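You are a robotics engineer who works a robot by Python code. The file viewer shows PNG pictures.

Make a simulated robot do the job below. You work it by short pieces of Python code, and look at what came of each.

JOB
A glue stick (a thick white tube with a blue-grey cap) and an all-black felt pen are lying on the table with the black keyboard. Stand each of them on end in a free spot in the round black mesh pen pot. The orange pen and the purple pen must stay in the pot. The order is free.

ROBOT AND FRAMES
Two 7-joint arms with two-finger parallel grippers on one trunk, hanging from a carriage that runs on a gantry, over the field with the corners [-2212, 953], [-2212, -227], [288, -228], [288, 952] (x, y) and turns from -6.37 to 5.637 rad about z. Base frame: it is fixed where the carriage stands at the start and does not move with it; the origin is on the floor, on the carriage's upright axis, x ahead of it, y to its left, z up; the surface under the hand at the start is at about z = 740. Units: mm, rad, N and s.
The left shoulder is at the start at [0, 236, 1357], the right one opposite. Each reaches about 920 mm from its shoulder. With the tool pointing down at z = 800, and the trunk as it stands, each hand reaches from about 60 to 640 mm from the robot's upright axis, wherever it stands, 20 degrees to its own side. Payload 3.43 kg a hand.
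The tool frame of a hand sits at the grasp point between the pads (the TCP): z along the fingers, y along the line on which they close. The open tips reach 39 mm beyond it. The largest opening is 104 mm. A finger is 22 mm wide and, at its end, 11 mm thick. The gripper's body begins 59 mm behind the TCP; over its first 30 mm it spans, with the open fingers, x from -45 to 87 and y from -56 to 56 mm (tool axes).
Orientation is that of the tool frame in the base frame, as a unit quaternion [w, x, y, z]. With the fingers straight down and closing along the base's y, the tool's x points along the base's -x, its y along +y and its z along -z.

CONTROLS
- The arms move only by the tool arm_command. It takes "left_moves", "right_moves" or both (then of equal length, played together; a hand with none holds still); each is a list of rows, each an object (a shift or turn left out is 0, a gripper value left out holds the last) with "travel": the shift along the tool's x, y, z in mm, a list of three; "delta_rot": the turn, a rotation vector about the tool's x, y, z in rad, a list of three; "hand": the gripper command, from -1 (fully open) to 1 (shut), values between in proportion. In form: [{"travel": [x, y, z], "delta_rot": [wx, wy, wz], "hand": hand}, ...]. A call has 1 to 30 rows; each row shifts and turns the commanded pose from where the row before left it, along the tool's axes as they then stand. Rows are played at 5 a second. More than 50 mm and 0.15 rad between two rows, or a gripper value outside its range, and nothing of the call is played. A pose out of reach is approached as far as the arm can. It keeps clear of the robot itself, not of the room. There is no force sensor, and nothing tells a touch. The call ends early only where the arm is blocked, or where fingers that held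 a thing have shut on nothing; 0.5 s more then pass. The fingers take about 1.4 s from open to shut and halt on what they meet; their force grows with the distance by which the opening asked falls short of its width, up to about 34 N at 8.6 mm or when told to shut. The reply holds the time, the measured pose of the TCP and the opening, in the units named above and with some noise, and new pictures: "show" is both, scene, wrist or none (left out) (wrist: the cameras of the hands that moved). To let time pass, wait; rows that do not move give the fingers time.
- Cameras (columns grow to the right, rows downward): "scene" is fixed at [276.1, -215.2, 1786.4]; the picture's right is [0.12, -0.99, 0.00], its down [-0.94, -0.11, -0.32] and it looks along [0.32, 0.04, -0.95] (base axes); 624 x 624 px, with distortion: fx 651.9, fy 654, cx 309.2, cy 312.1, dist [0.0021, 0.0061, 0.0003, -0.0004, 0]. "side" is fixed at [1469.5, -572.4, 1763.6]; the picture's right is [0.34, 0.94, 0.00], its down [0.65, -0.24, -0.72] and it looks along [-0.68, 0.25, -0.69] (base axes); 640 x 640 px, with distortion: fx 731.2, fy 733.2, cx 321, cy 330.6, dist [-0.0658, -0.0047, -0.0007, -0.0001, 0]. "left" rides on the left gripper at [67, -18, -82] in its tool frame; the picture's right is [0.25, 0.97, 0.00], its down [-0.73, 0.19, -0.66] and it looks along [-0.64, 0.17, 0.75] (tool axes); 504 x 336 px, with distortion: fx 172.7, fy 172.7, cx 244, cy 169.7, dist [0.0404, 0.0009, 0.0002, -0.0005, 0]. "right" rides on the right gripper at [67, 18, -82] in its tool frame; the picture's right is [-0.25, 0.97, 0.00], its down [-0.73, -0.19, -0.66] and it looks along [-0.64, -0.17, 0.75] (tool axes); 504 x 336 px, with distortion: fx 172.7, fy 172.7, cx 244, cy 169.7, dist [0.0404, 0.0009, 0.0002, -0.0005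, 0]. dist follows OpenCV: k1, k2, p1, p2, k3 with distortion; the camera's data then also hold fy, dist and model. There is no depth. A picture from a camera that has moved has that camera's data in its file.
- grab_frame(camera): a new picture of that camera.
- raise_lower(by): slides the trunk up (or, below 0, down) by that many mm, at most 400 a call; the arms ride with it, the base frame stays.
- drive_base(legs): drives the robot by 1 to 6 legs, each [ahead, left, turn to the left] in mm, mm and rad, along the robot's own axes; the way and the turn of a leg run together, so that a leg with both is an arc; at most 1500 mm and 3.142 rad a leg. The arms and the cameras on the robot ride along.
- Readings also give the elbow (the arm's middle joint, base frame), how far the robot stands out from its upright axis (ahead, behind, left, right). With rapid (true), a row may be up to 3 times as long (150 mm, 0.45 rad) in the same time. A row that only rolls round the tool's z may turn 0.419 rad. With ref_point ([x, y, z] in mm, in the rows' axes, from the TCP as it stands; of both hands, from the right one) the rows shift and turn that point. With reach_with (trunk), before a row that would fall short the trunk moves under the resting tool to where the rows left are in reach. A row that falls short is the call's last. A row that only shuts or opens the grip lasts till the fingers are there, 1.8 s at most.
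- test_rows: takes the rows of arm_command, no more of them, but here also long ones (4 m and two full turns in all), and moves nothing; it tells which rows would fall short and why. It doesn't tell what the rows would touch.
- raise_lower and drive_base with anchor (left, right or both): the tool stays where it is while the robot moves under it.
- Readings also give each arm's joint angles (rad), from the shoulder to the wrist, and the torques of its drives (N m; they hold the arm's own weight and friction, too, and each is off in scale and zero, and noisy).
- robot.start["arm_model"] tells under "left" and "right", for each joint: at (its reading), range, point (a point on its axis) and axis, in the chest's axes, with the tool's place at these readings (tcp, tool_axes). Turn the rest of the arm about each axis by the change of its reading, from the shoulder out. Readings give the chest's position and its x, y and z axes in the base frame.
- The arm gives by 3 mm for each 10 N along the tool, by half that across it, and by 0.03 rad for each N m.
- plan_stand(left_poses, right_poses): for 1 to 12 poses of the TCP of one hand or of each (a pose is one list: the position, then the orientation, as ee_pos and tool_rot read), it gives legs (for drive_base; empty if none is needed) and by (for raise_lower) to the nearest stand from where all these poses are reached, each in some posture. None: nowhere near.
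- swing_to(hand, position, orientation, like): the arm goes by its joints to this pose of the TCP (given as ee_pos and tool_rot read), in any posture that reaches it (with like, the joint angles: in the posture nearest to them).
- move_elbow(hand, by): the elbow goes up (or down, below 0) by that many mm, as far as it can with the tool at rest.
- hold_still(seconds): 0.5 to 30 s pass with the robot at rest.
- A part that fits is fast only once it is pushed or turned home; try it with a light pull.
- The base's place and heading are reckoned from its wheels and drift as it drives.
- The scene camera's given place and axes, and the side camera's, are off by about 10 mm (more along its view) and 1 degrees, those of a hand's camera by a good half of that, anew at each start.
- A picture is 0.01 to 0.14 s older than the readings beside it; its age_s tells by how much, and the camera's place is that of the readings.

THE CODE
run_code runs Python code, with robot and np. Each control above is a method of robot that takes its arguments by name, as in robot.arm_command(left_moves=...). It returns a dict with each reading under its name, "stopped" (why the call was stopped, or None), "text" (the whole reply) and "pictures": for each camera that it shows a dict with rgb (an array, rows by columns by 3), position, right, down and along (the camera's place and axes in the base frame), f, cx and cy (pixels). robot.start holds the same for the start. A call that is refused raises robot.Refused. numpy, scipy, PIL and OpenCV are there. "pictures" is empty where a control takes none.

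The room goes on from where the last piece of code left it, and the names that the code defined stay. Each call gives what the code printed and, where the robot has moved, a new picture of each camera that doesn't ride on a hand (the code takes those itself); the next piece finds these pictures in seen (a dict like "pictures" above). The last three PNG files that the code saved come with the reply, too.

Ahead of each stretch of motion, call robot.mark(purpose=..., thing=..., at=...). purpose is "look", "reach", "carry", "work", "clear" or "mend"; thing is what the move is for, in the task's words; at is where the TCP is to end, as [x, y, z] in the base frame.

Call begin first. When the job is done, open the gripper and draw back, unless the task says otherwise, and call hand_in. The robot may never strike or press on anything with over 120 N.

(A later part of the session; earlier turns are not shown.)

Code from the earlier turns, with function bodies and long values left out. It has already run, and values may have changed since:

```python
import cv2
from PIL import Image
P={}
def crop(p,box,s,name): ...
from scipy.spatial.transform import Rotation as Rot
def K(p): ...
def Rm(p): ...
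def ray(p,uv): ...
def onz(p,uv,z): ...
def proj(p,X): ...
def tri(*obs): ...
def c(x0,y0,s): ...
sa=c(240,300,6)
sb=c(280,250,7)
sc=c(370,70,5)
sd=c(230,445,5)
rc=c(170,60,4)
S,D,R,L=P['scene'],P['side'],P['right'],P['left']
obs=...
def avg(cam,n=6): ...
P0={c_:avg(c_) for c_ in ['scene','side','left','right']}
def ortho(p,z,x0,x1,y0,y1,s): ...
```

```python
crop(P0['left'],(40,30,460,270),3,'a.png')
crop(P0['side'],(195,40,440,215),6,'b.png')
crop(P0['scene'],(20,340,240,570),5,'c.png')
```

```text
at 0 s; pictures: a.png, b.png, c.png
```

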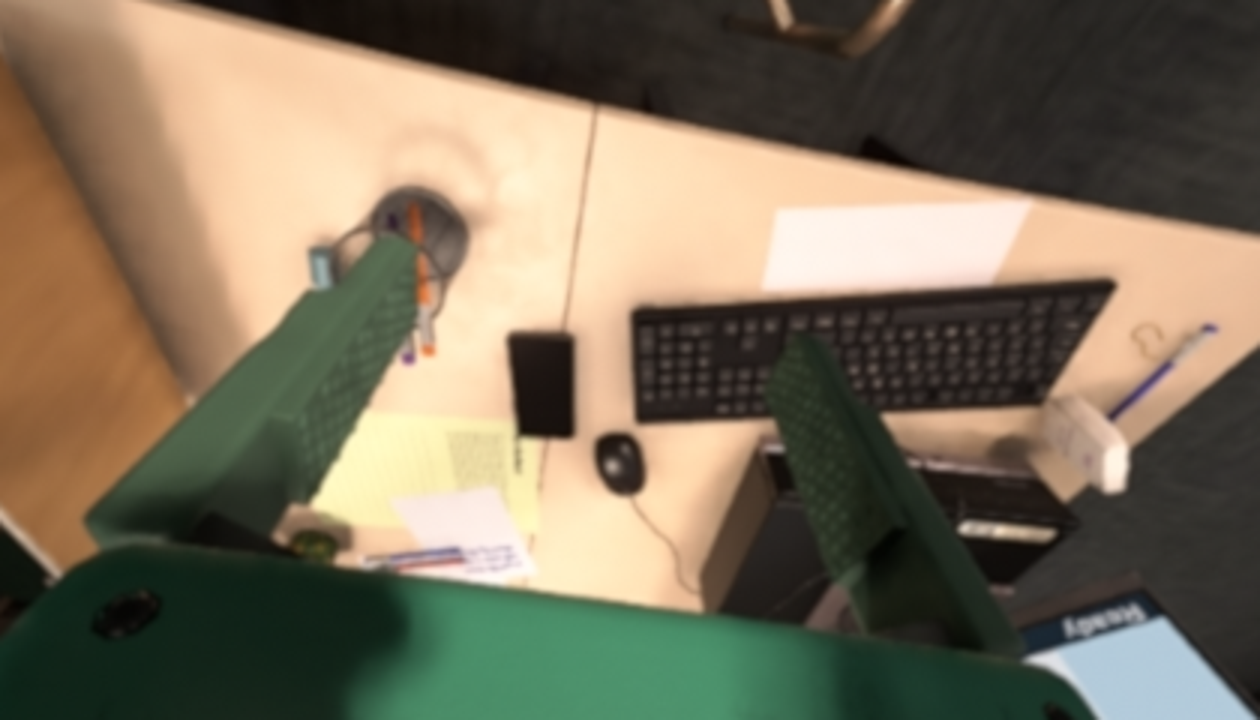

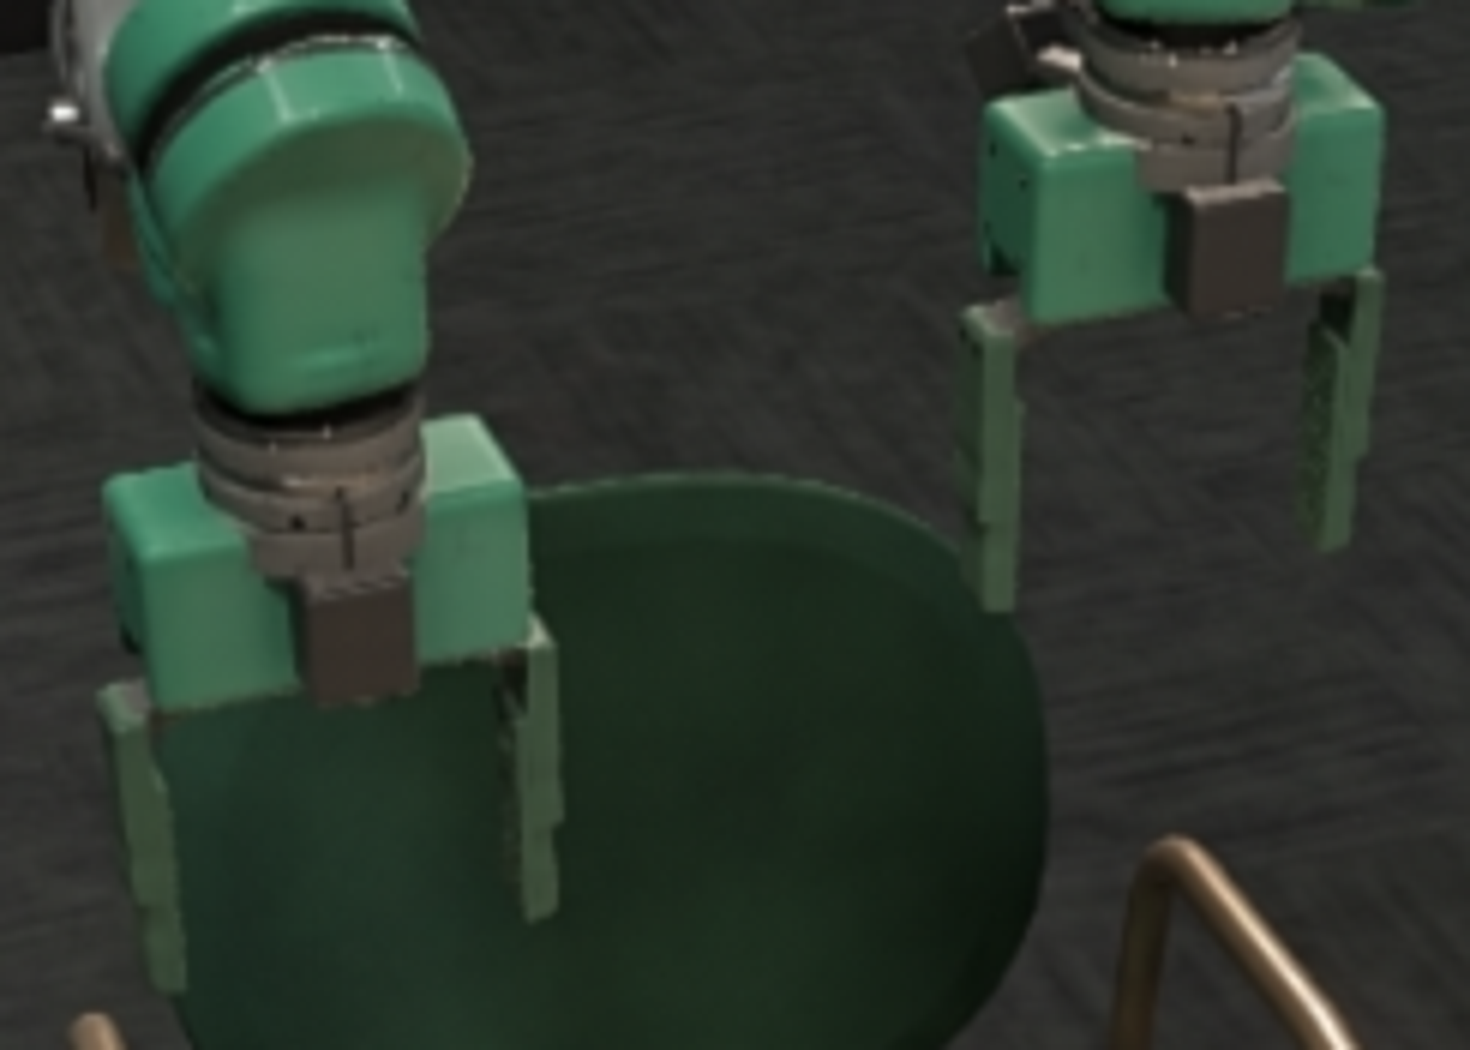

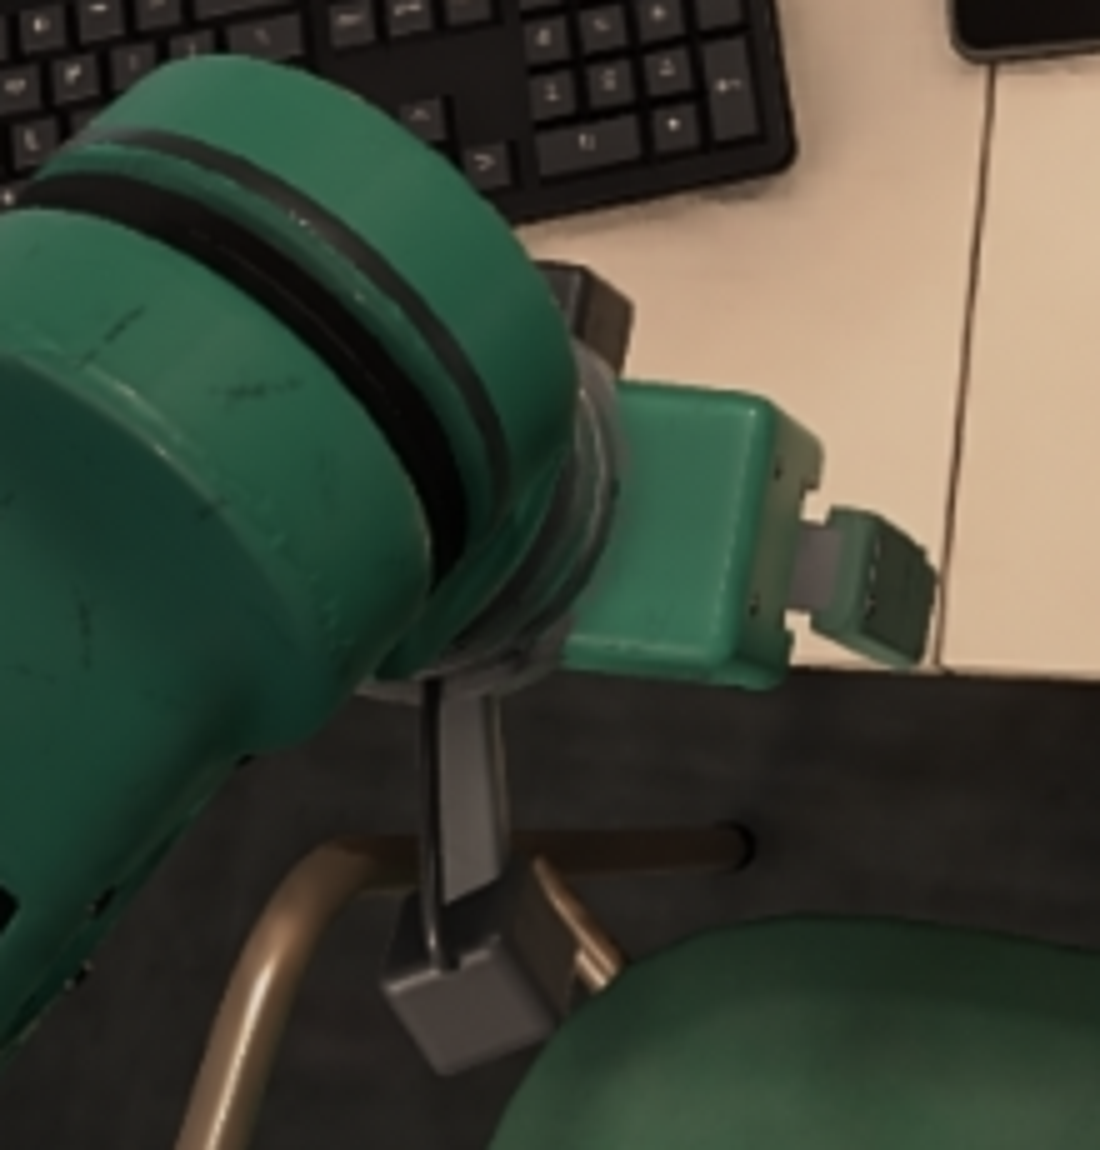

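```python
from scipy.optimize import least_squares
def q2R(q): return Rot.from_quat([q[1],q[2],q[3],q[0]]).as_matrix()
def R2q(R): q=Rot.from_matrix(R).as_quat(); return [float(q[3]),float(q[0]),float(q[1]),float(q[2])]
V={'S':('scene',P0['scene']),'D':('side',P0['side']),'L':('left',P0['left']),'R':('right',P0['right'])}
s1=c(130,60,4); d1=c(300,260,4); r1=c(60,0,3); l1=c(40,30,3); d2=c(195,40,6); s2=c(20,340,5); s3=c(330,190,3); d3=c(60,200,3)
O={
't_sheet1':{'S':s1(1102,839),'D':d1(38,707),'R':r1(614,554)},
't_sheet2':{'S':s1(405,457),'D':d1(877,765),'L':l1(538,535)},
't_note1':{'S':s1(537,637),'D':d1(639,662),'L':l1(497,488)},
't_note2':{'S':s1(847,543),'D':d1(422,861),'R':r1(736,607),'L':l1(390,498)},
't_note3':{'S':s1(402,256),'D':d1(1045,945),'L':l1(536,571)},
't_agenda':{'S':s1(974,275),'D':d1(470,1193),'R':r1(704,678)},
't_seam':{'S':s2(939,667),'D':d1(309,50),'L':l1(596,107)},
't_corner':{'D':d3(10,491),'R':r1(56,360)},
't_paper':{'D':d1(611,16),'L':l1(778,210)},
'led':{'S':s1(1,1010),'D':d1(805,244),'R':r1(1198,342)},
'mousecable':{'S':s1(133,656),'D':d1(946,506)},
'orange':{'S':sa(180,366),'D':sb(631,204),'R':rc(779,298),'L':l1(429,351)},
'purple':{'S':sa(244,325),'D':sb(600,238),'L':l1(408,358)},
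'pen_cap':{'S':sc(323,714),'D':sd(380,245),'R':rc(353,592)},
'pen_far':{'S':sc(317,359),'D':sd(571,620),'R':rc(391,672)},
'bottle':{'S':sc(733,192),'D':sd(171,130)},
'cup':{'S':sc(203,163),'D':sd(765,324)},
'cuptab':{'S':sc(203,177),'D':sd(753,295)},
'postit1':{'S':sc(435,324),'D':sd(459,700)},
'glue_base':{'S':sa(678,162),'D':sb(348,867)},
'glue_cap':{'S':sa(646,508),'D':sb(222,622),'R':rc(453,250)},
'rim':{'S':sa(328,535),'D':sb(456,264)},
'potbase':{'S':sa(335,603),'D':sb(451,503)},
'key1':{'S':s3(691,803),'D':d3(219,464),'R':r1(232,377)},
'key2':{'S':s3(629,259),'D':d3(366,816),'R':r1(424,603)},
'key3':{'S':s3(434,261),'D':d3(551,744)},
'lid_near':{'D':d3(484,79),'R':r1(381,432)},
'lid_far':{'S':sc(338,675),'D':sb(130,660)},
'lid_near_b':{'D':d3(424,372),'R':r1(378,291)},
}
Rdown=np.diag([-1.,1,-1])
tl=np.array([329.8,-21.0,1106.0]); tr=np.array([368.5,-302,1055.7])
KN={ # known 3d points: finger tip front-bottom edge middles
'f1':(tr+[8,-57.5,-39],{'D':d2(171,992)}),
'f2':(tr+[8,57.5,-39],{'D':d2(542,918)}),
'f3':(tl+[8,-57.5,-39],{'D':d2(999,611)}),
'f4':(tl+[8,57.5,-39],{'D':d2(1335,549)}),
}
def adj(p,x):
    q=dict(p); Rc=Rm(p); q['position']=np.array(p['position'])+Rc.T@x[:3]
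    Rn=(Rc.T@Rot.from_rotvec(x[3:]).as_matrix()).T; q['right'],q['down'],q['along']=Rn; return q
def fproj(p,X):
    cc=Rm(p)@(X-p['position']); x=cc[0]/cc[2]; y=cc[1]/cc[2]; r2=x*x+y*y; k1,k2,p1,p2,k3=p['dist']; f=1+k1*r2+k2*r2*r2
    return np.array([p['f']*(x*f+2*p1*x*y+p2*(r2+2*x*x))+p['cx'],p['fy']*(y*f+p1*(r2+2*y*y)+2*p2*x*y)+p['cy']])
cams=['scene','side','left','right']
VS={}
def BA(verbose=True):
    names=list(O); hv=[k for k in V if V[k][0] in('left','right')]
    X0=[tri(*[(V[v][1],uv) for v,uv in O[n].items()])[0] for n in names]
    n0=24+6*len(hv)
    x0=np.r_[np.zeros(n0),740,np.ravel(X0)]
    def views(x):
        W={}
        for k,(cn,p) in V.items():
            i=cams.index(cn); q=p
            if k in hv: j=hv.index(k); q=adj(q,x[24+6*j:30+6*j])
            W[k]=adj(q,x[6*i:6*i+6])
        return W
    def res(x):
        W=views(x); r=[]
        for i in range(4):
            sg=np.array([7,7,12,.012,.012,.012])*(1 if i<2 else .55); r+=list(x[6*i:6*i+6]/sg)
        for j,k in enumerate(hv): r+=list(x[24+6*j:30+6*j]/np.array([.7,.7,.7,.002,.002,.002])/VS.get(k,1))
        r.append((x[n0]-740)/4)
        for i,n in enumerate(names):
            X=x[n0+1+3*i:n0+4+3*i]
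            for v,uv in O[n].items(): r+=list((fproj(W[v],X)-uv)/0.45)
            if n.startswith('t_'): r.append((X[2]-x[n0])/0.5)
        for n,(X,ob) in KN.items():
            for v,uv in ob.items(): r+=list((fproj(W[v],X)-uv)/0.9)
        return np.array(r)
    sol=least_squares(res,x0,loss='soft_l1',x_scale='jac'); x=sol.x; W=views(x)
    cov=np.linalg.inv(sol.jac.T@sol.jac); sd_=np.sqrt(np.diag(cov))
    PT={n:x[n0+1+3*i:n0+4+3*i] for i,n in enumerate(names)}
    C={cn:x[6*i:6*i+6] for i,cn in enumerate(cams)}
    for cn in cams: print(cn,C[cn][:3].round(1),np.degrees(C[cn][3:]).round(2))
    print('table',x[n0].round(1),sd_[n0].round(1))
    if verbose:
        for i,n in enumerate(names): print(n,PT[n].round(1),sd_[n0+1+3*i:n0+4+3*i].round(1),{v:(fproj(W[v],PT[n])-uv).round(1).tolist() for v,uv in O[n].items()})
        for n,(X,ob) in KN.items(): print(n,{v:(fproj(W[v],X)-uv).round(1).tolist() for v,uv in ob.items()})
    return C,W,PT
C,W,PT=BA()
```

```text
scene [-5.5 -1.  -5.6] [-0.51 -0.19  0.72]
side [5.  1.8 6.2] [ 0.06 -0.17  0.33]
left [ -1.5   1.2 -10.9] [ 0.09 -0.07  0.1 ]
right [ 0.2 -2.1 -5.5] [-0.03  0.09 -0.04]
table 741.7 2.6
t_sheet1 [ 715.1 -321.   741.8] [2.9 2.  2.6] {'S': [-0.0, 0.3], 'D': [-0.0, 0.2], 'R': [0.2, 0.2]}
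t_sheet2 [870.1   7.  741.6] [3.2 2.8 2.7] {'S': [0.2, -0.5], 'D': [-0.0, -0.2], 'L': [0.3, -1.1]}
t_note1 [785.1 -63.8 741.9] [2.9 2.4 2.7] {'S': [-0.6, 0.1], 'D': [-0.1, 0.5], 'L': [-0.6, -1.1]}
t_note2 [ 846.5 -197.2  741.6] [3.1 2.3 2.7] {'S': [-0.3, 0.1], 'D': [0.1, -0.1], 'R': [-0.6, 0.8], 'L': [-0.5, 0.0]}
t_note3 [974.5  24.  741.6] [3.5 3.1 2.7] {'S': [0.1, 0.0], 'D': [-0.1, 0.0], 'L': [1.0, 0.9]}
t_agenda [ 992.  -243.8  741.8] [3.6 2.7 2.7] {'S': [0.0, 0.1], 'D': [0.1, 0.0], 'R': [-0.1, -0.1]}
t_seam [339.7 -33.7 741.5] [2.8 1.8 2.7] {'S': [-0.3, -0.1], 'D': [-0.8, -0.3], 'L': [-0.1, 0.3]}
t_corner [ 382.9 -710.6  741.6] [3.4 3.  2.6] {'D': [-0.1, -0.1], 'R': [0.1, 0.0]}
t_paper [373.9 135.1 741.8] [3.1 2.7 2.7] {'D': [-0.2, 0.4], 'L': [0.4, 0.0]}
led [584.2 134.4 754.9] [2.7 2.6 2.7] {'S': [0.2, -0.0], 'D': [0.1, 0.0], 'R': [0.1, -0.1]}
mousecable [755.3 111.7 746.1] [2.9 2.8 2.8] {'S': [-0.1, -0.0], 'D': [-0.1, 0.0]}
orange [ 498.3 -120.5  871.4] [2.4 1.5 2.2] {'S': [-0.1, -0.2], 'D': [0.2, -0.2], 'R': [-0.2, -0.1], 'L': [-0.2, -0.2]}
purple [ 509.5 -134.8  871.8] [2.4 1.5 2.2] {'S': [-0.0, 0.1], 'D': [-0.1, 0.1], 'L': [0.0, 0.3]}
pen_cap [ 827.1 -365.8  746.9] [3.2 2.3 2.8] {'S': [0.4, 0.3], 'D': [0.3, 0.0], 'R': [0.3, 0.2]}
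pen_far [ 972.1 -355.9  747. ] [3.6 2.7 2.9] {'S': [0.1, 0.1], 'D': [0.2, -0.0], 'R': [-0.1, 0.0]}
bottle [ 905.1 -448.   954.1] [3.4 2.6 2.3] {'S': [-0.3, -0.1], 'D': [-0.3, 0.0]}
cup [ 964.7 -297.   865.7] [3.5 2.6 2.5] {'S': [-0.3, -0.1], 'D': [-0.2, 0.0]}
cuptab [ 956.7 -297.2  869. ] [3.4 2.6 2.4] {'S': [-0.1, -0.1], 'D': [-0.1, 0.0]}
postit1 [ 987.5 -397.4  753.1] [3.7 2.8 3. ] {'S': [0.1, 0.0], 'D': [0.1, -0.0]}
glue_base [ 598.6 -239.5  754.9] [2.6 1.7 2.7] {'S': [0.1, 0.0], 'D': [0.1, -0.0]}
glue_cap [ 500.6 -239.9  756.1] [2.5 1.6 2.7] {'S': [0.4, 0.1], 'D': [0.4, -0.0], 'R': [0.1, -0.0]}
rim [ 467.8 -159.3  836.8] [2.5 1.5 2.4] {'S': [-0.0, -0.0], 'D': [-0.1, 0.0]}
potbase [ 467.8 -158.8  746.4] [2.5 1.6 2.8] {'S': [0.1, 0.1], 'D': [0.2, -0.0]}
key1 [ 421.9 -578.   756.7] [3.  2.3 2.7] {'S': [-0.1, -0.2], 'D': [-0.0, 0.0], 'R': [-0.2, -0.1]}
key2 [ 721.8 -547.1  756.4] [3.2 2.4 2.8] {'S': [0.1, -0.1], 'D': [-0.0, -0.1], 'R': [0.2, -0.2]}
key3 [ 709.  -437.4  755.7] [3.  2.1 2.8] {'S': [0.0, 0.0], 'D': [0.0, 0.0]}
lid_near [ 382.3 -370.1  977.6] [2.6 1.6 1.9] {'D': [-0.3, -0.1], 'R': [0.2, -0.0]}
lid_far [ 718.  -334.7  977.1] [2.7 1.9 2.1] {'S': [0.2, 0.1], 'D': [0.3, -0.0]}
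lid_near_b [ 388.7 -434.3  761. ] [2.8 1.9 2.7] {'D': [0.2, 0.0], 'R': [-0.2, 0.0]}
f1 {'D': [0.3, 0.0]}
f2 {'D': [-0.4, -0.3]}
f3 {'D': [0.3, 0.0]}
f4 {'D': [-0.2, -0.1]}
at 0 s; pictures: none, as the robot has not moved
```

```python
def circ(cn,ax,r,n=48):
    ax=np.array(ax,float); ax/=np.linalg.norm(ax); a=np.cross(ax,[0.1,0.9,0.3]); a/=np.linalg.norm(a); b=np.cross(ax,a)
    t=np.linspace(0,2*np.pi,n+1); return np.array(cn)+r*(np.outer(np.cos(t),a)+np.outer(np.sin(t),b))
def cyl(p,a,b,r):
    a=np.array(a,float);b=np.array(b,float); ax=(b-a)/np.linalg.norm(b-a); v=p['position']-a; v-=ax*(v@ax); dd=np.linalg.norm(v); v/=dd; n=np.cross(ax,v)
    cs=min(r/dd,1); sn=np.sqrt(1-cs*cs)
    return [circ(a,ax,r),circ(b,ax,r)]+[np.linspace(a,b,12)+r*(cs*v+sg*sn*n) for sg in(1,-1)]
def over(p,box,s,lines,name=None,gamma=1):
    im=Image.fromarray((255*(p['rgb']/255.)**gamma).astype(np.uint8)).crop(box); im=np.array(im.resize((im.width*s,im.height*s),Image.BICUBIC))
    for ln in lines:
        ln=np.array(ln,float)
        if ((ln-p['position'])@p['along']).min()<5: continue
        uv=(proj(p,ln)+0.5-np.array(box[:2]))*s
        if np.abs(uv).max()>1e5: continue
        cv2.polylines(im,[np.round(uv*16).astype(np.int32)],False,(0,255,255),1,cv2.LINE_AA,4)
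    if name: Image.fromarray(im).save(name)
    return im
pb=tri((W['D'],sb(358,495)),(W['R'],rc(545,146)),(W['L'],l1(392,215))); ob=tri((W['S'],sa(351,708)),(W['R'],rc(580,107)),(W['L'],l1(414,207)))
print(pb,ob); pb=pb[0]; ob=ob[0]
pot=np.array([467.8,-159.1]); 
def model(p):
    return [circ([*pot,836.8],[0,0,1],40.5),circ([*pot,836.8],[0,0,1],37),circ([*pot,745],[0,0,1],40)]+cyl(p,pb,PT['purple'],4.5)+cyl(p,ob,PT['orange'],4.5)+cyl(p,[500,-239.9,754],[599,-239.5,754],12)
over(W['S'],(255,315,375,435),9,model(W['S']),'a.png')
over(W['D'],(290,262,400,385),9,model(W['D']),'b.png')
over(W['R'],(265,65,385,170),9,model(W['R']),'c.png')
for nm,b,t in(('purple',pb,PT['purple']),('orange',ob,PT['orange'])):
    d=(t-b)[:2]; d/=np.linalg.norm(d); n=np.array([d[1],-d[0]]); print(nm,d,(b[:2]-pot)@n,(b[:2]-pot)@d,(t[:2]-pot)@d,np.linalg.norm(t-b))
```

```text
(array([ 457.6, -183.6,  748.1]), [0.6, 1.1, 1.4]) (array([ 442.6, -165.7,  748.9]), [2.6, 1.6, 4.0])
purple [0.72910978 0.68439676] 10.882342646846904 -24.204640433532926 47.03199212179375 142.7830273933324
orange [0.77649567 0.63012258] -10.754217682057508 -23.726499995720417 48.04353681302698 141.9767884785392
at 0 s; pictures: a.png, b.png, c.png
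```

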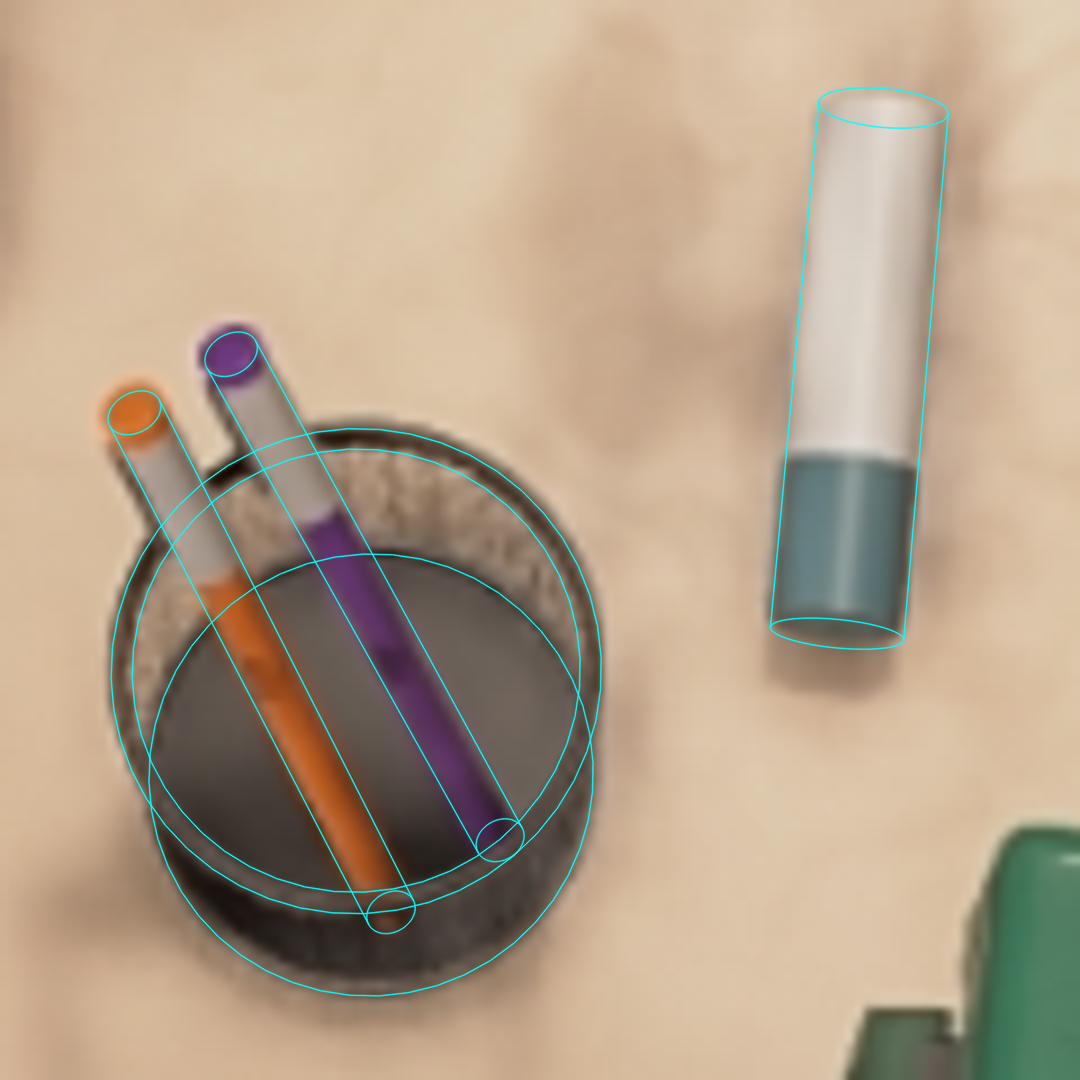

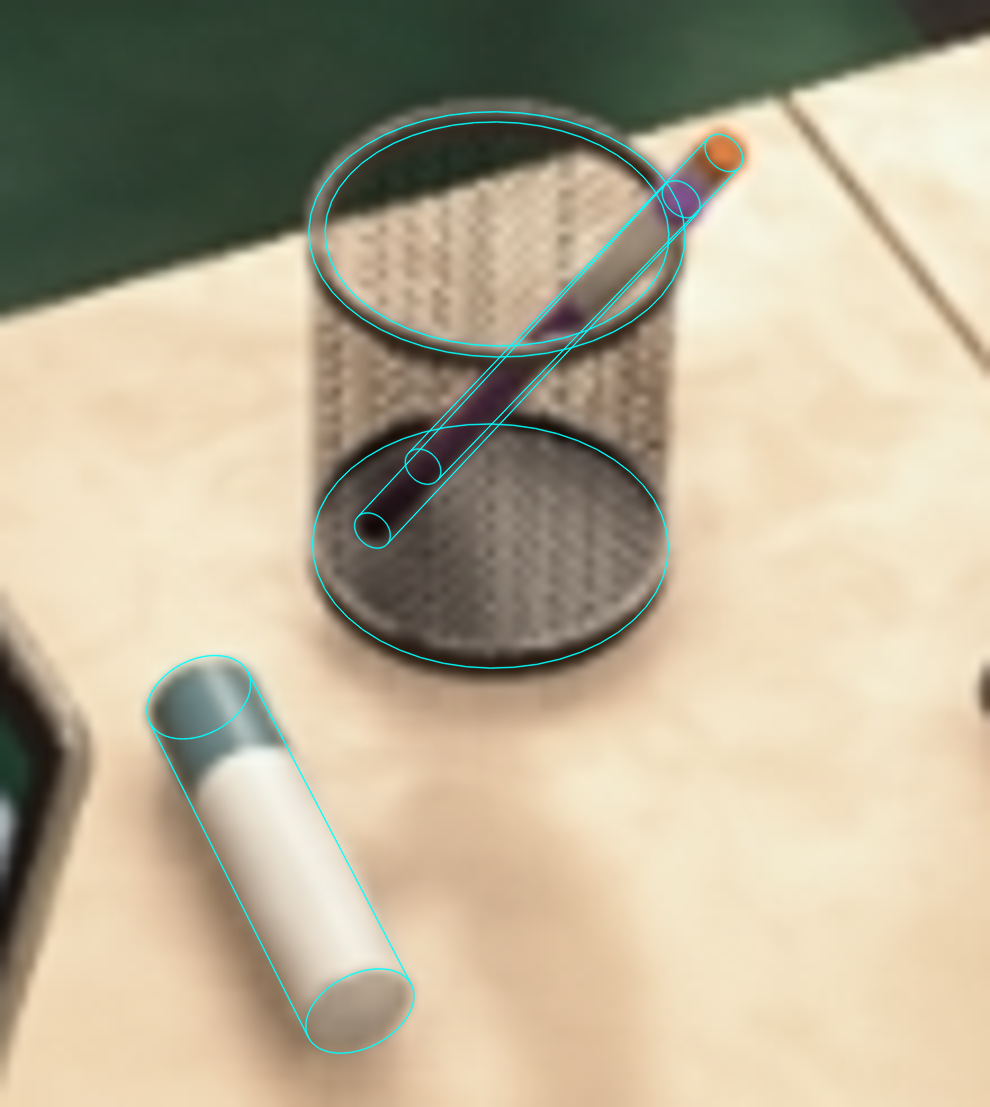

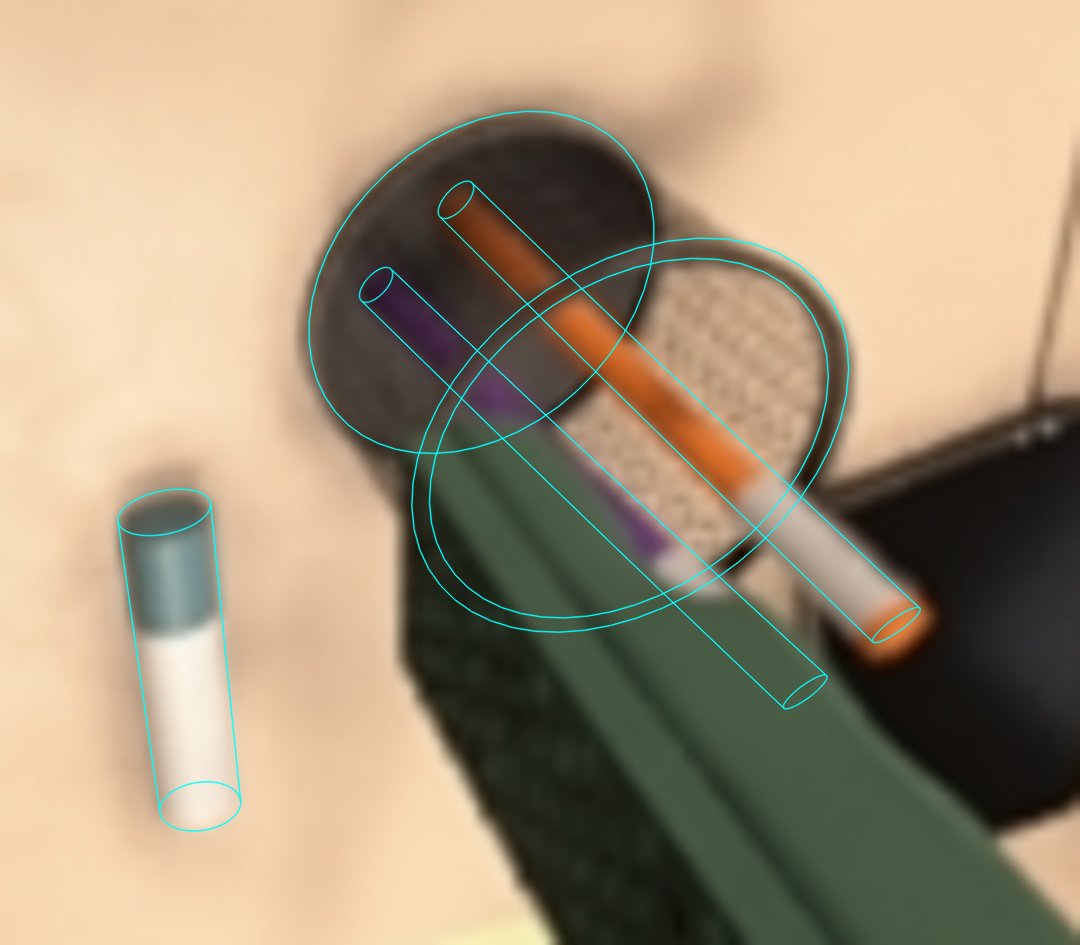

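```python
def boxl(lo,hi):
    ls=[]
    for i in range(3):
        j,k=[a for a in range(3) if a!=i]
        for a in(lo[j],hi[j]):
            for b in(lo[k],hi[k]):
                p=np.zeros(3);q=np.zeros(3);p[j]=q[j]=a;p[k]=q[k]=b;p[i]=lo[i];q[i]=hi[i];ls.append(np.linspace(p,q,8))
    return ls
def gl(t,Rt,g,body=True):
    ls=boxl([-11,g/2,-39],[11,g/2+11,39])+boxl([-11,-g/2-11,-39],[11,-g/2,39])
    if body: ls+=boxl([-27,-56,-122],[27,56,-59])
    return [t+l@Rt.T for l in ls]
over(W['R'],(70,90,460,300),3,gl(tr,Rdown,104,False),'a.png',0.6)
over(W['D'],(180,0,440,215),5,gl(tr,Rdown,104)+gl(tl,Rdown,104)+[circ(tr+[0,0,214.5],W['D']['position']-tr-[0,0,214.5],55)],'b.png',0.6)
over(W['S'],(0,330,520,624),3,gl(tr,Rdown,104)+gl(tl,Rdown,104)+[circ(tr+[0,0,214.5],W['S']['position']-tr-[0,0,214.5],55)]+[tl+l@Rdown.T for l in boxl([55,-38,-112],[95,0,-68])]+cyl(W['S'],tr+[0,0,214.5],[145.8,-262.1,1150],38),'c.png',0.6)
AM=robot.start['arm_model']['right']
def fk(q,AM=AM):
    Rr=np.eye(3);t=np.zeros(3);pts=[];axs=[]
    for i in range(7):
        p=np.array(AM['point'][i]);a=np.array(AM['axis'][i]);a/=np.linalg.norm(a)
        pts.append(Rr@p+t);axs.append(Rr@a)
        Ri=Rot.from_rotvec(a*(q[i]-AM['at'][i])).as_matrix(); t=Rr@(p-Ri@p)+t; Rr=Rr@Ri
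    return Rr@np.array(AM['tcp'])+t,Rr@np.array(AM['tool_axes']).T,np.array(pts),np.array(axs)
print(robot.test_rows(right_moves=[{'travel':[-140,62,150]},{'travel':[0,0,118]}]))
print(onz(W['D'],(310,120),800),onz(W['D'],(310,120),850),onz(W['D'],(310,120),900))
print('armrest',tri((W['D'],(211,213)),(W['R'],r1(262,143)),(W['S'],(503,540))))
```

```text
{'stopped': None, 'text': 'every row is in reach', 'every row is in reach': '', 'pictures': {}}
[-255.01178123   23.7519357   800.        ] [-165.07356108   -7.06202994  850.        ] [-75.13534094 -37.87599557 900.        ]
armrest (array([ 294.8, -393.1,  954.9]), [23.3, 21.6, 44.2])
at 0 s; pictures: scene, side, a.png, b.png, c.png
```

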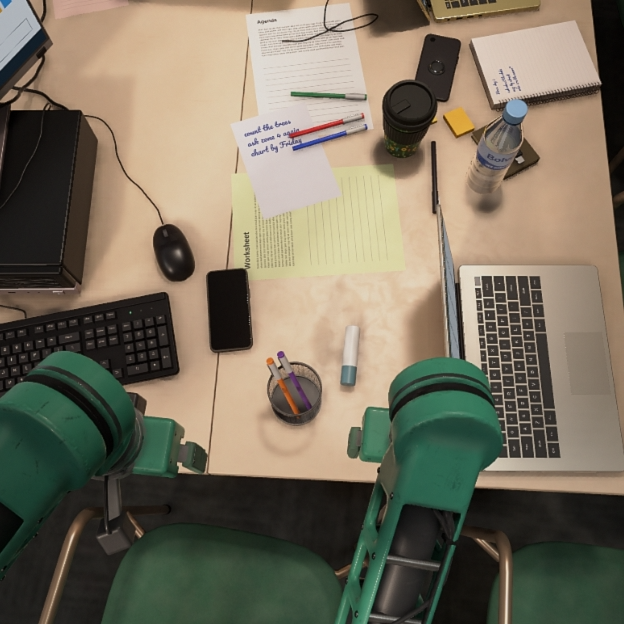

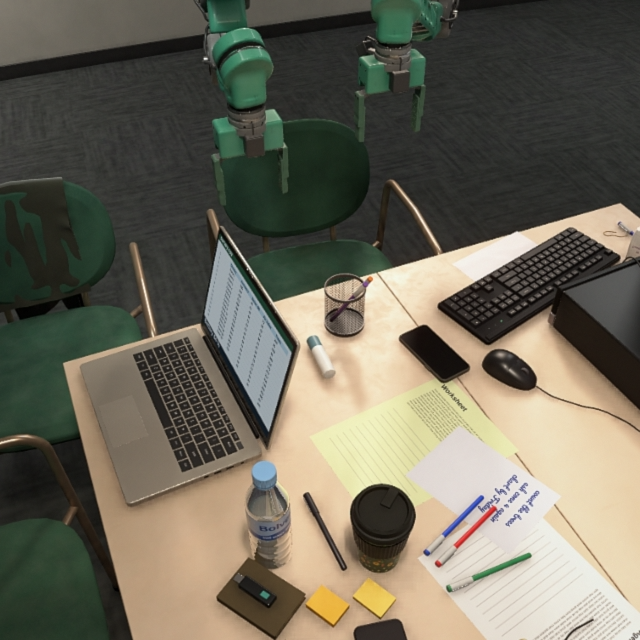

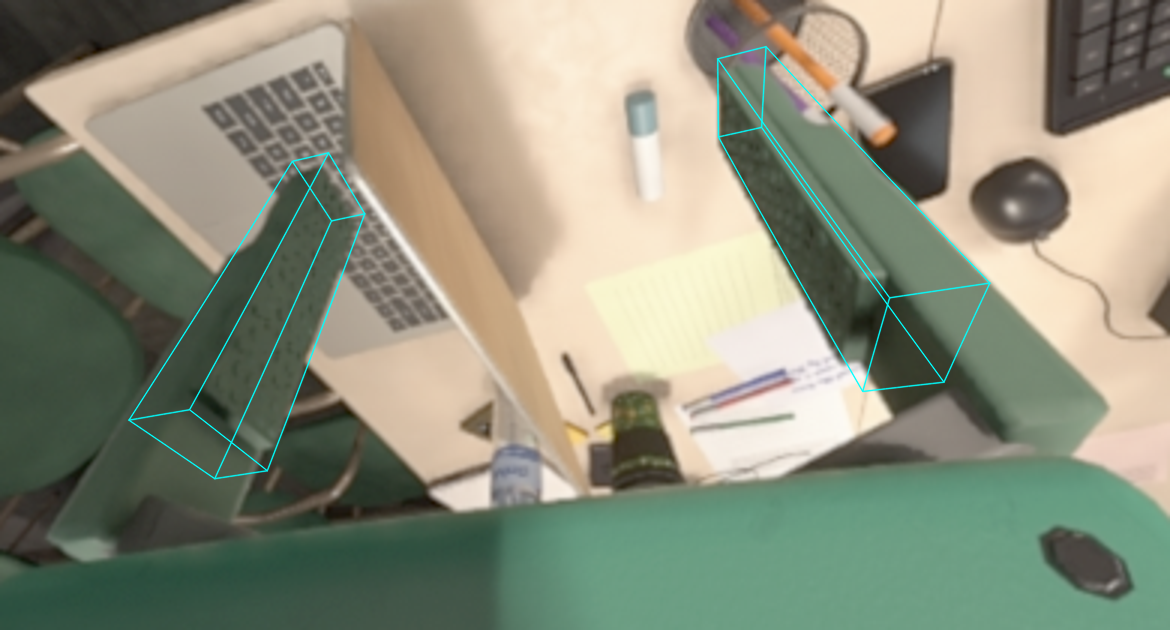

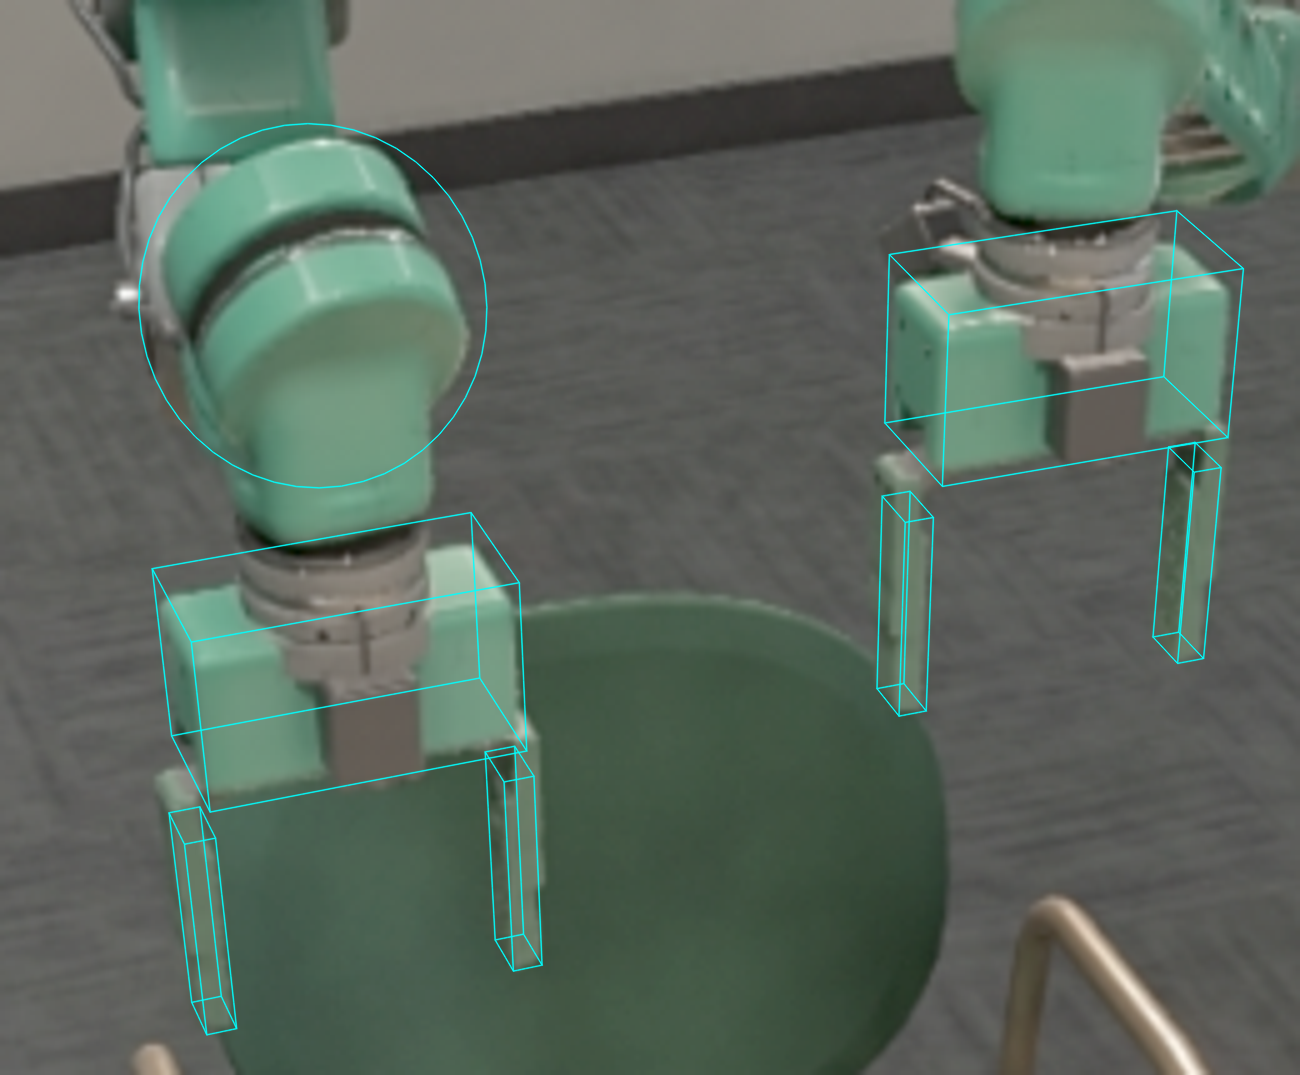

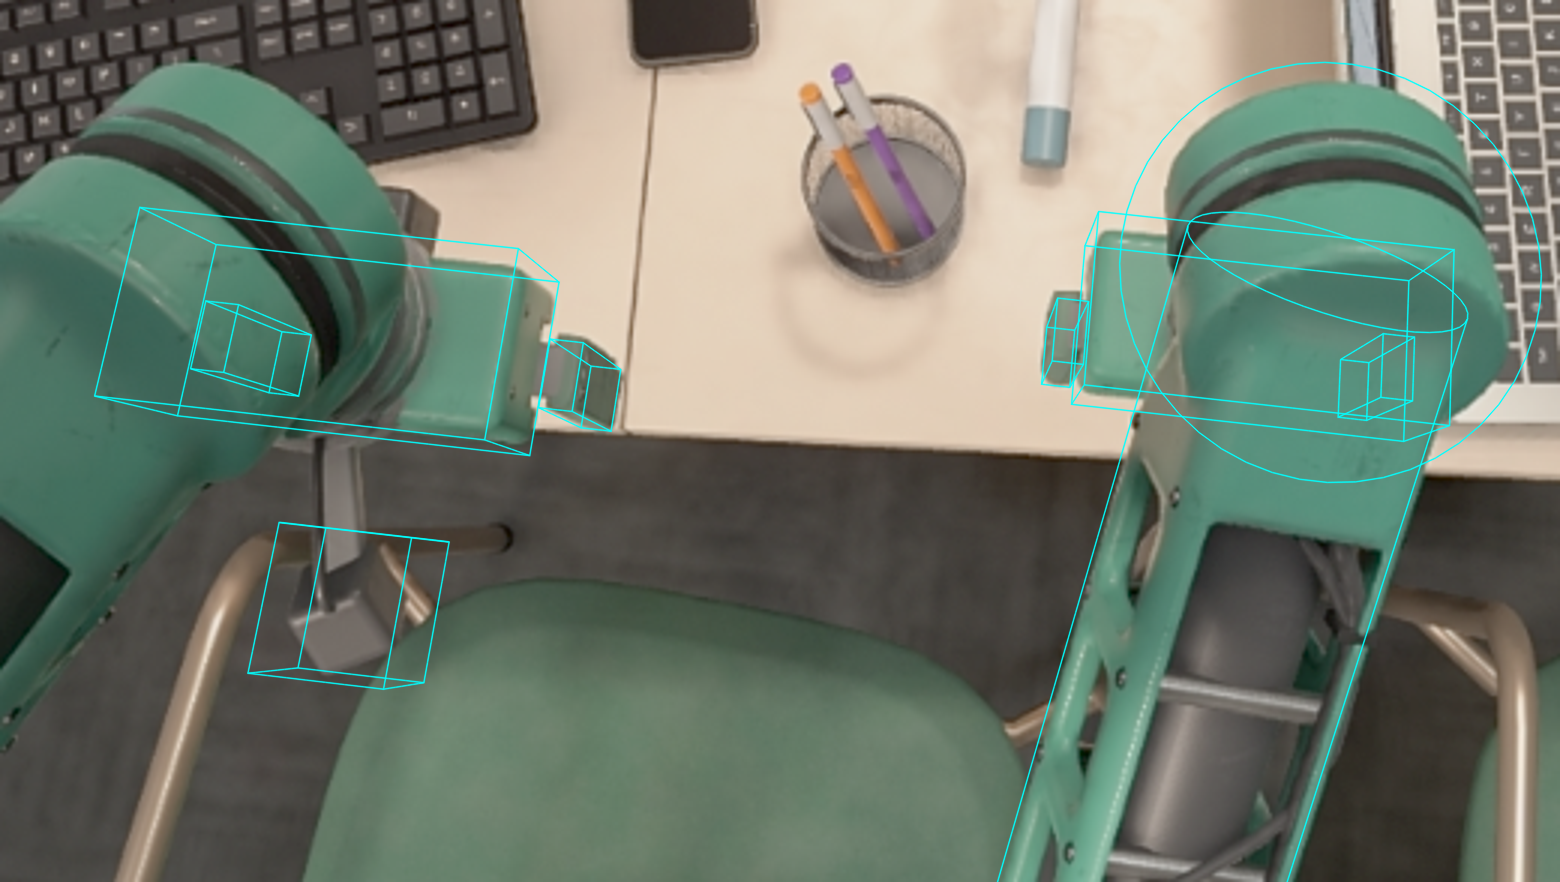

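```python
from scipy.spatial.transform import Slerp, RotationSpline
from scipy.interpolate import PchipInterpolator
def rx(a): return Rot.from_euler('x',a,degrees=True).as_matrix()
def ry(a): return Rot.from_euler('y',a,degrees=True).as_matrix()
def rz(a): return Rot.from_euler('z',a,degrees=True).as_matrix()
def surf(c0,prof):
    ps=[]
    zs=np.arange(prof[0][0],prof[-1][0]+.1,3); 
    for z in list(zs)+[prof[-1][0]]: ps.append(circ([*c0,z],[0,0,1],np.interp(z,[a for a,b in prof],[b for a,b in prof]),60))
    return np.vstack(ps)
def rod(a,b,r): return np.vstack([circ(p,np.array(b)-a,r,8) for p in np.linspace(a,b,50)])
la,lb,lc=np.array([379,-370,980.]),np.array([722,-334,980.]),np.array([386,-436,755.])
OB={'lid':np.array([la+(lb-la)*u+(lc-la)*v+[0,3,0] for u in np.linspace(0,1,70) for v in np.linspace(0,1,45)]),
'pot':surf(pot,[(742,41.3),(838.7,41.3)]),'purple':rod(pb,PT['purple']+[0,0,1],5.3),'orange':rod(ob,PT['orange']+[0,0,1],5.3),
'bottle':surf([905,-448],[(742,34),(885,34),(932,15),(936,17),(955,17)]),'cup':surf([965,-297],[(742,30),(850,44),(853,47),(869,46)])}
def dbox(Pt,lo,hi):
    d=np.maximum(np.array(lo)-Pt,Pt-np.array(hi)); return (np.linalg.norm(np.maximum(d,0),axis=1)+np.minimum(d.max(1),0)).min()
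def dcap(Pt,a,b,r):
    ab=b-a; u=np.clip((Pt-a)@ab/max(ab@ab,1e-9),0,1); return np.linalg.norm(Pt-a-np.outer(u,ab),axis=1).min()-r
def clear(t,Rt,g,fore=None,held=None):
    out={}
    for n,Pt in OB.items():
        Q=(Pt-t)@Rt
        d={'fing':min(dbox(Q,[-11,g/2,-59],[11,g/2+13,39]),dbox(Q,[-11,-g/2-13,-59],[11,-g/2,39])),'body':min(dbox(Q,[-25,-56,-114],[25,56,-59]),dbox(Q,[-45,-17,-114],[0,17,-62])),
           'cam':min(dbox(Q,[58,6,-112],[92,34,-70]),dbox(Q,[25,0,-135],[80,30,-100])),'wrist':min(dcap(Q,np.array([0,0,-125.]),np.array([0,0,-214.]),40),dcap(Q,np.array([0,0,-195.]),np.array([0,0,-214.5]),52))}
        if fore is not None: d['fore']=dcap(Pt,fore[0],fore[1],42)
        if held is not None: d['held']=dcap(Q,*held)
        for k,v in d.items(): out[n+'-'+k]=v
    return out
lo_,hi_=np.array(AM['range']).T
def ik(q,t,Rt,base=(0,0,0,1357)):
    Rb=rz(np.degrees(base[2])); tb=np.array([base[0],base[1],base[3]]); t=Rb.T@(t-tb); Rt=Rb.T@Rt; q0=np.clip(q,lo_+1e-4,hi_-1e-4)
    def f(q):
        p,R_,_,_=fk(q); return np.r_[p-t,300*Rot.from_matrix(R_@Rt.T).as_rotvec(),2*(q-q0)]
    s=least_squares(f,q0,bounds=(lo_,hi_)); pts=fk(s.x)[2]@Rb.T+tb
    return s.x,np.linalg.norm(s.fun[:6]),pts
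def sim(q,poses,base=(0,0,0,1357),held=None,every=3,lim=30):
    worst={}
    for i,(t,Rt,g) in enumerate(poses):
        q,e,pts=ik(q,t,Rt,base); cl=clear(t,Rt,g,(pts[4],pts[5]),held)
        for k,v in cl.items():
            if v<worst.get(k,(1e9,))[0]: worst[k]=(round(float(v),1),i)
        if i%every==0 or i==len(poses)-1: print(i,t.round(0),q.round(2),round(e,1),'wrist',pts[5].round(0),'elb',pts[3].round(0))
    print({k:v for k,v in worst.items() if v[0]<lim}); return q
def path(wps,n,ref=(0,0,0),ease=True):
    # wps: (point of ref, R, gap); smooth path, n poses (without the first)
    ref=np.array(ref,float); Pp=np.array([w[0] for w in wps],float); Rs=Rot.from_matrix(np.array([w[1] for w in wps])); G=np.array([w[2] for w in wps],float)
    dl=np.sqrt(np.linalg.norm(np.diff(Pp,axis=0),axis=1)**2+(300*(Rs[:-1].inv()*Rs[1:]).magnitude())**2)+1e-3; s=np.r_[0,np.cumsum(dl)]
    u=(np.arange(n)+.5)/n; v=np.minimum(1,np.minimum(u,1-u)/0.25+0.1) if ease else np.ones(n); ss=np.minimum(np.cumsum(v)/v.sum()*s[-1],s[-1])
    pp=PchipInterpolator(s,Pp)(ss); rv=PchipInterpolator(s,(Rs*Rs[0].inv()).as_rotvec())(ss); RR=(Rot.from_rotvec(rv)*Rs[0]).as_matrix(); gg=np.interp(ss,s,G)
    return [(pp[i]-RR[i]@ref,RR[i],gg[i]) for i in range(n)]
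def g2h(g): return float(np.clip(1-2*g/104.,-1,1))
def rows(t,Rt,poses):
    rs=[]
    for t2,R2,g in poses:
        rs.append({'travel':(Rt.T@(t2-t)).tolist(),'delta_rot':Rot.from_matrix(Rt.T@R2).as_rotvec().tolist(),'hand':g2h(g)}); t,Rt=t2,R2
    print('max step',round(max(np.linalg.norm(r['travel']) for r in rs),1),round(max(np.linalg.norm(r['delta_rot']) for r in rs),3))
    return rs
def Rplace(az,dn=0): return rz(az)@ry(dn)@np.array([[0,0,1.],[0,-1,0],[1,0,0]])
TIP=np.array([0,0,39.])
Rg=rx(5)@Rdown; print(Rg[:,2])
q0=np.array(AM['at'])
A1=path([(tr+Rdown@TIP,Rdown,104),([480,-252,935],rx(4)@Rdown,50),([501,-245,850],Rg,44)],10,TIP)
A2=path([([501,-245,850],Rg,44),([501,-239.3,746.5],Rg,44)],7,TIP)
q=sim(q0,A1); qg=sim(q,A2)
G=np.array([0,0,31.5]); held=(np.array([-10,0,31.5]),np.array([-86,0,31.5]),12)
A3=path([([501,-240,754],Rg,23),([503,-245,850],Rg,23),([500,-215,950],Slerp([0,1],Rot.from_matrix([Rg,Rplace(40)]))(0.5).as_matrix(),23),([483,-176,950],Rplace(40),23)],24,G)
q=sim(qg,A3,held=held,lim=45)
A4=path([([483,-176,950],Rplace(40),23),([484.5,-177.5,852],Rplace(40),23)],6,G)
qp=sim(q,A4,lim=45)
print(robot.test_rows(right_moves=rows(tr,Rdown,(A1+A2+A3+A4)[::2])))
```

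```text
[ 0.          0.08715574 -0.9961947 ]
0 [ 378. -298. 1053.] [ 0.17 -0.64  1.31  1.39  1.86  2.86  1.69] 0.0 wrist [ 378. -299. 1267.] elb [  32. -241. 1124.]
3 [ 448. -267. 1014.] [ 0.09 -0.26  0.98  1.29  2.05  2.69  1.93] 0.0 wrist [ 448. -278. 1228.] elb [  92. -245. 1104.]
6 [ 490. -252.  950.] [ 0.07 -0.05  0.71  1.21  2.32  2.39  2.2 ] 0.0 wrist [ 490. -268. 1164.] elb [ 119. -244. 1090.]
9 [ 501. -248.  889.] [0.06 0.02 0.56 1.14 2.48 2.15 2.35] 0.0 wrist [ 501. -267. 1103.] elb [ 124. -244. 1081.]
{'lid-fing': (29.9, 1), 'pot-fing': (20.3, 9)}
0 [ 501. -248.  882.] [0.06 0.03 0.55 1.14 2.5  2.13 2.36] 0.0 wrist [ 501. -267. 1096.] elb [ 124. -244. 1080.]
3 [ 501. -245.  828.] [0.06 0.07 0.44 1.07 2.6  1.94 2.46] 0.0 wrist [ 501. -264. 1042.] elb [ 124. -243. 1074.]
6 [ 501. -243.  785.] [0.05 0.13 0.36 0.99 2.67 1.79 2.53] 0.0 wrist [ 501. -261.  999.] elb [ 130. -243. 1072.]
{'pot-fing': (9.5, 6), 'pot-body': (9.6, 6), 'pot-cam': (27.7, 6)}
0 [ 501. -243.  795.] [0.05 0.12 0.38 1.01 2.66 1.82 2.51] 0.0 wrist [ 501. -262. 1009.] elb [ 129. -243. 1072.]
3 [ 503. -248.  872.] [0.06 0.04 0.53 1.12 2.52 2.09 2.38] 0.0 wrist [ 503. -266. 1086.] elb [ 125. -243. 1080.]
6 [ 504. -248.  928.] [0.11 0.05 0.62 1.12 2.5  2.33 2.35] 0.0 wrist [ 511. -293. 1137.] elb [ 137. -251. 1092.]
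9 [ 503. -247.  961.] [0.25 0.11 0.58 1.1  2.77 2.48 2.61] 0.0 wrist [ 509. -366. 1140.] elb [ 145. -273. 1095.]
12 [ 496. -241.  968.] [ 0.38  0.46 -0.23  1.6   2.86  2.77  2.8 ] 56.0 wrist [ 482. -427. 1121.] elb [ 134. -289. 1063.]
15 [ 486. -231.  961.] [ 0.46  0.39 -0.23  1.64  2.86  2.86  2.99] 134.2 wrist [ 447. -459. 1102.] elb [ 111. -291. 1054.]
18 [ 472. -215.  954.] [ 0.59  0.43 -0.45  1.69  2.86  2.86  3.  ] 232.5 wrist [ 398. -502. 1043.] elb [  83. -292. 1047.]
21 [ 462. -200.  951.] [ 0.73  0.29 -0.45  1.71  2.86  2.86  3.  ] 302.4 wrist [ 322. -526.  990.] elb [  43. -275. 1037.]
23 [ 459. -196.  950.] [ 0.8   0.2  -0.45  1.77  2.86  2.86  3.  ] 319.7 wrist [ 279. -525.  975.] elb [  19. -256. 1033.]
{'lid-body': (-0.3, 13), 'lid-cam': (37.0, 18), 'lid-wrist': (-32.5, 18), 'pot-fing': (19.6, 0), 'pot-body': (19.6, 0), 'pot-cam': (35.7, 0), 'pot-held': (14.0, 20), 'purple-fing': (40.6, 0), 'purple-body': (43.7, 0), 'purple-held': (21.5, 23), 'orange-held': (32.3, 23)}
0 [ 459. -196.  941.] [ 0.81  0.21 -0.45  1.75  2.86  2.86  3.  ] 317.9 wrist [ 279. -527.  969.] elb [  20. -257. 1033.]
3 [ 460. -197.  881.] [ 0.83  0.23 -0.45  1.61  2.86  2.86  3.  ] 308.6 wrist [ 271. -533.  929.] elb [  26. -265. 1034.]
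5 [ 460. -198.  852.] [ 0.85  0.24 -0.45  1.55  2.86  2.86  3.  ] 306.4 wrist [ 265. -535.  911.] elb [  27. -267. 1034.]
{'lid-wrist': (36.7, 0), 'pot-fing': (2.3, 5), 'purple-fing': (13.0, 5), 'orange-fing': (16.5, 5)}
max step 57.5 0.389
{'stopped': None, 'text': 'right hand would fall short: row 15, 16, 17, 18, 19, 20, 21, 22, 23, 24 (row 15: joint 5 at its end (1 is at the shoulder); short by 5.0 mm and 0.227 rad; another posture of the arm reaches the last pose; with reach_with the robot looks for a place from which the rows are in reach)', 'right hand would fall short': 'row 15, 16, 17, 18, 19, 20, 21, 22, 23, 24 (row 15: joint 5 at its end (1 is at the shoulder); short by 5.0 mm and 0.227 rad; another posture of the arm reaches the last pose; with reach_with the robot looks for a place from which the rows are in reach)', 'pictures': {}}
at 0 s; pictures: scene, side
```

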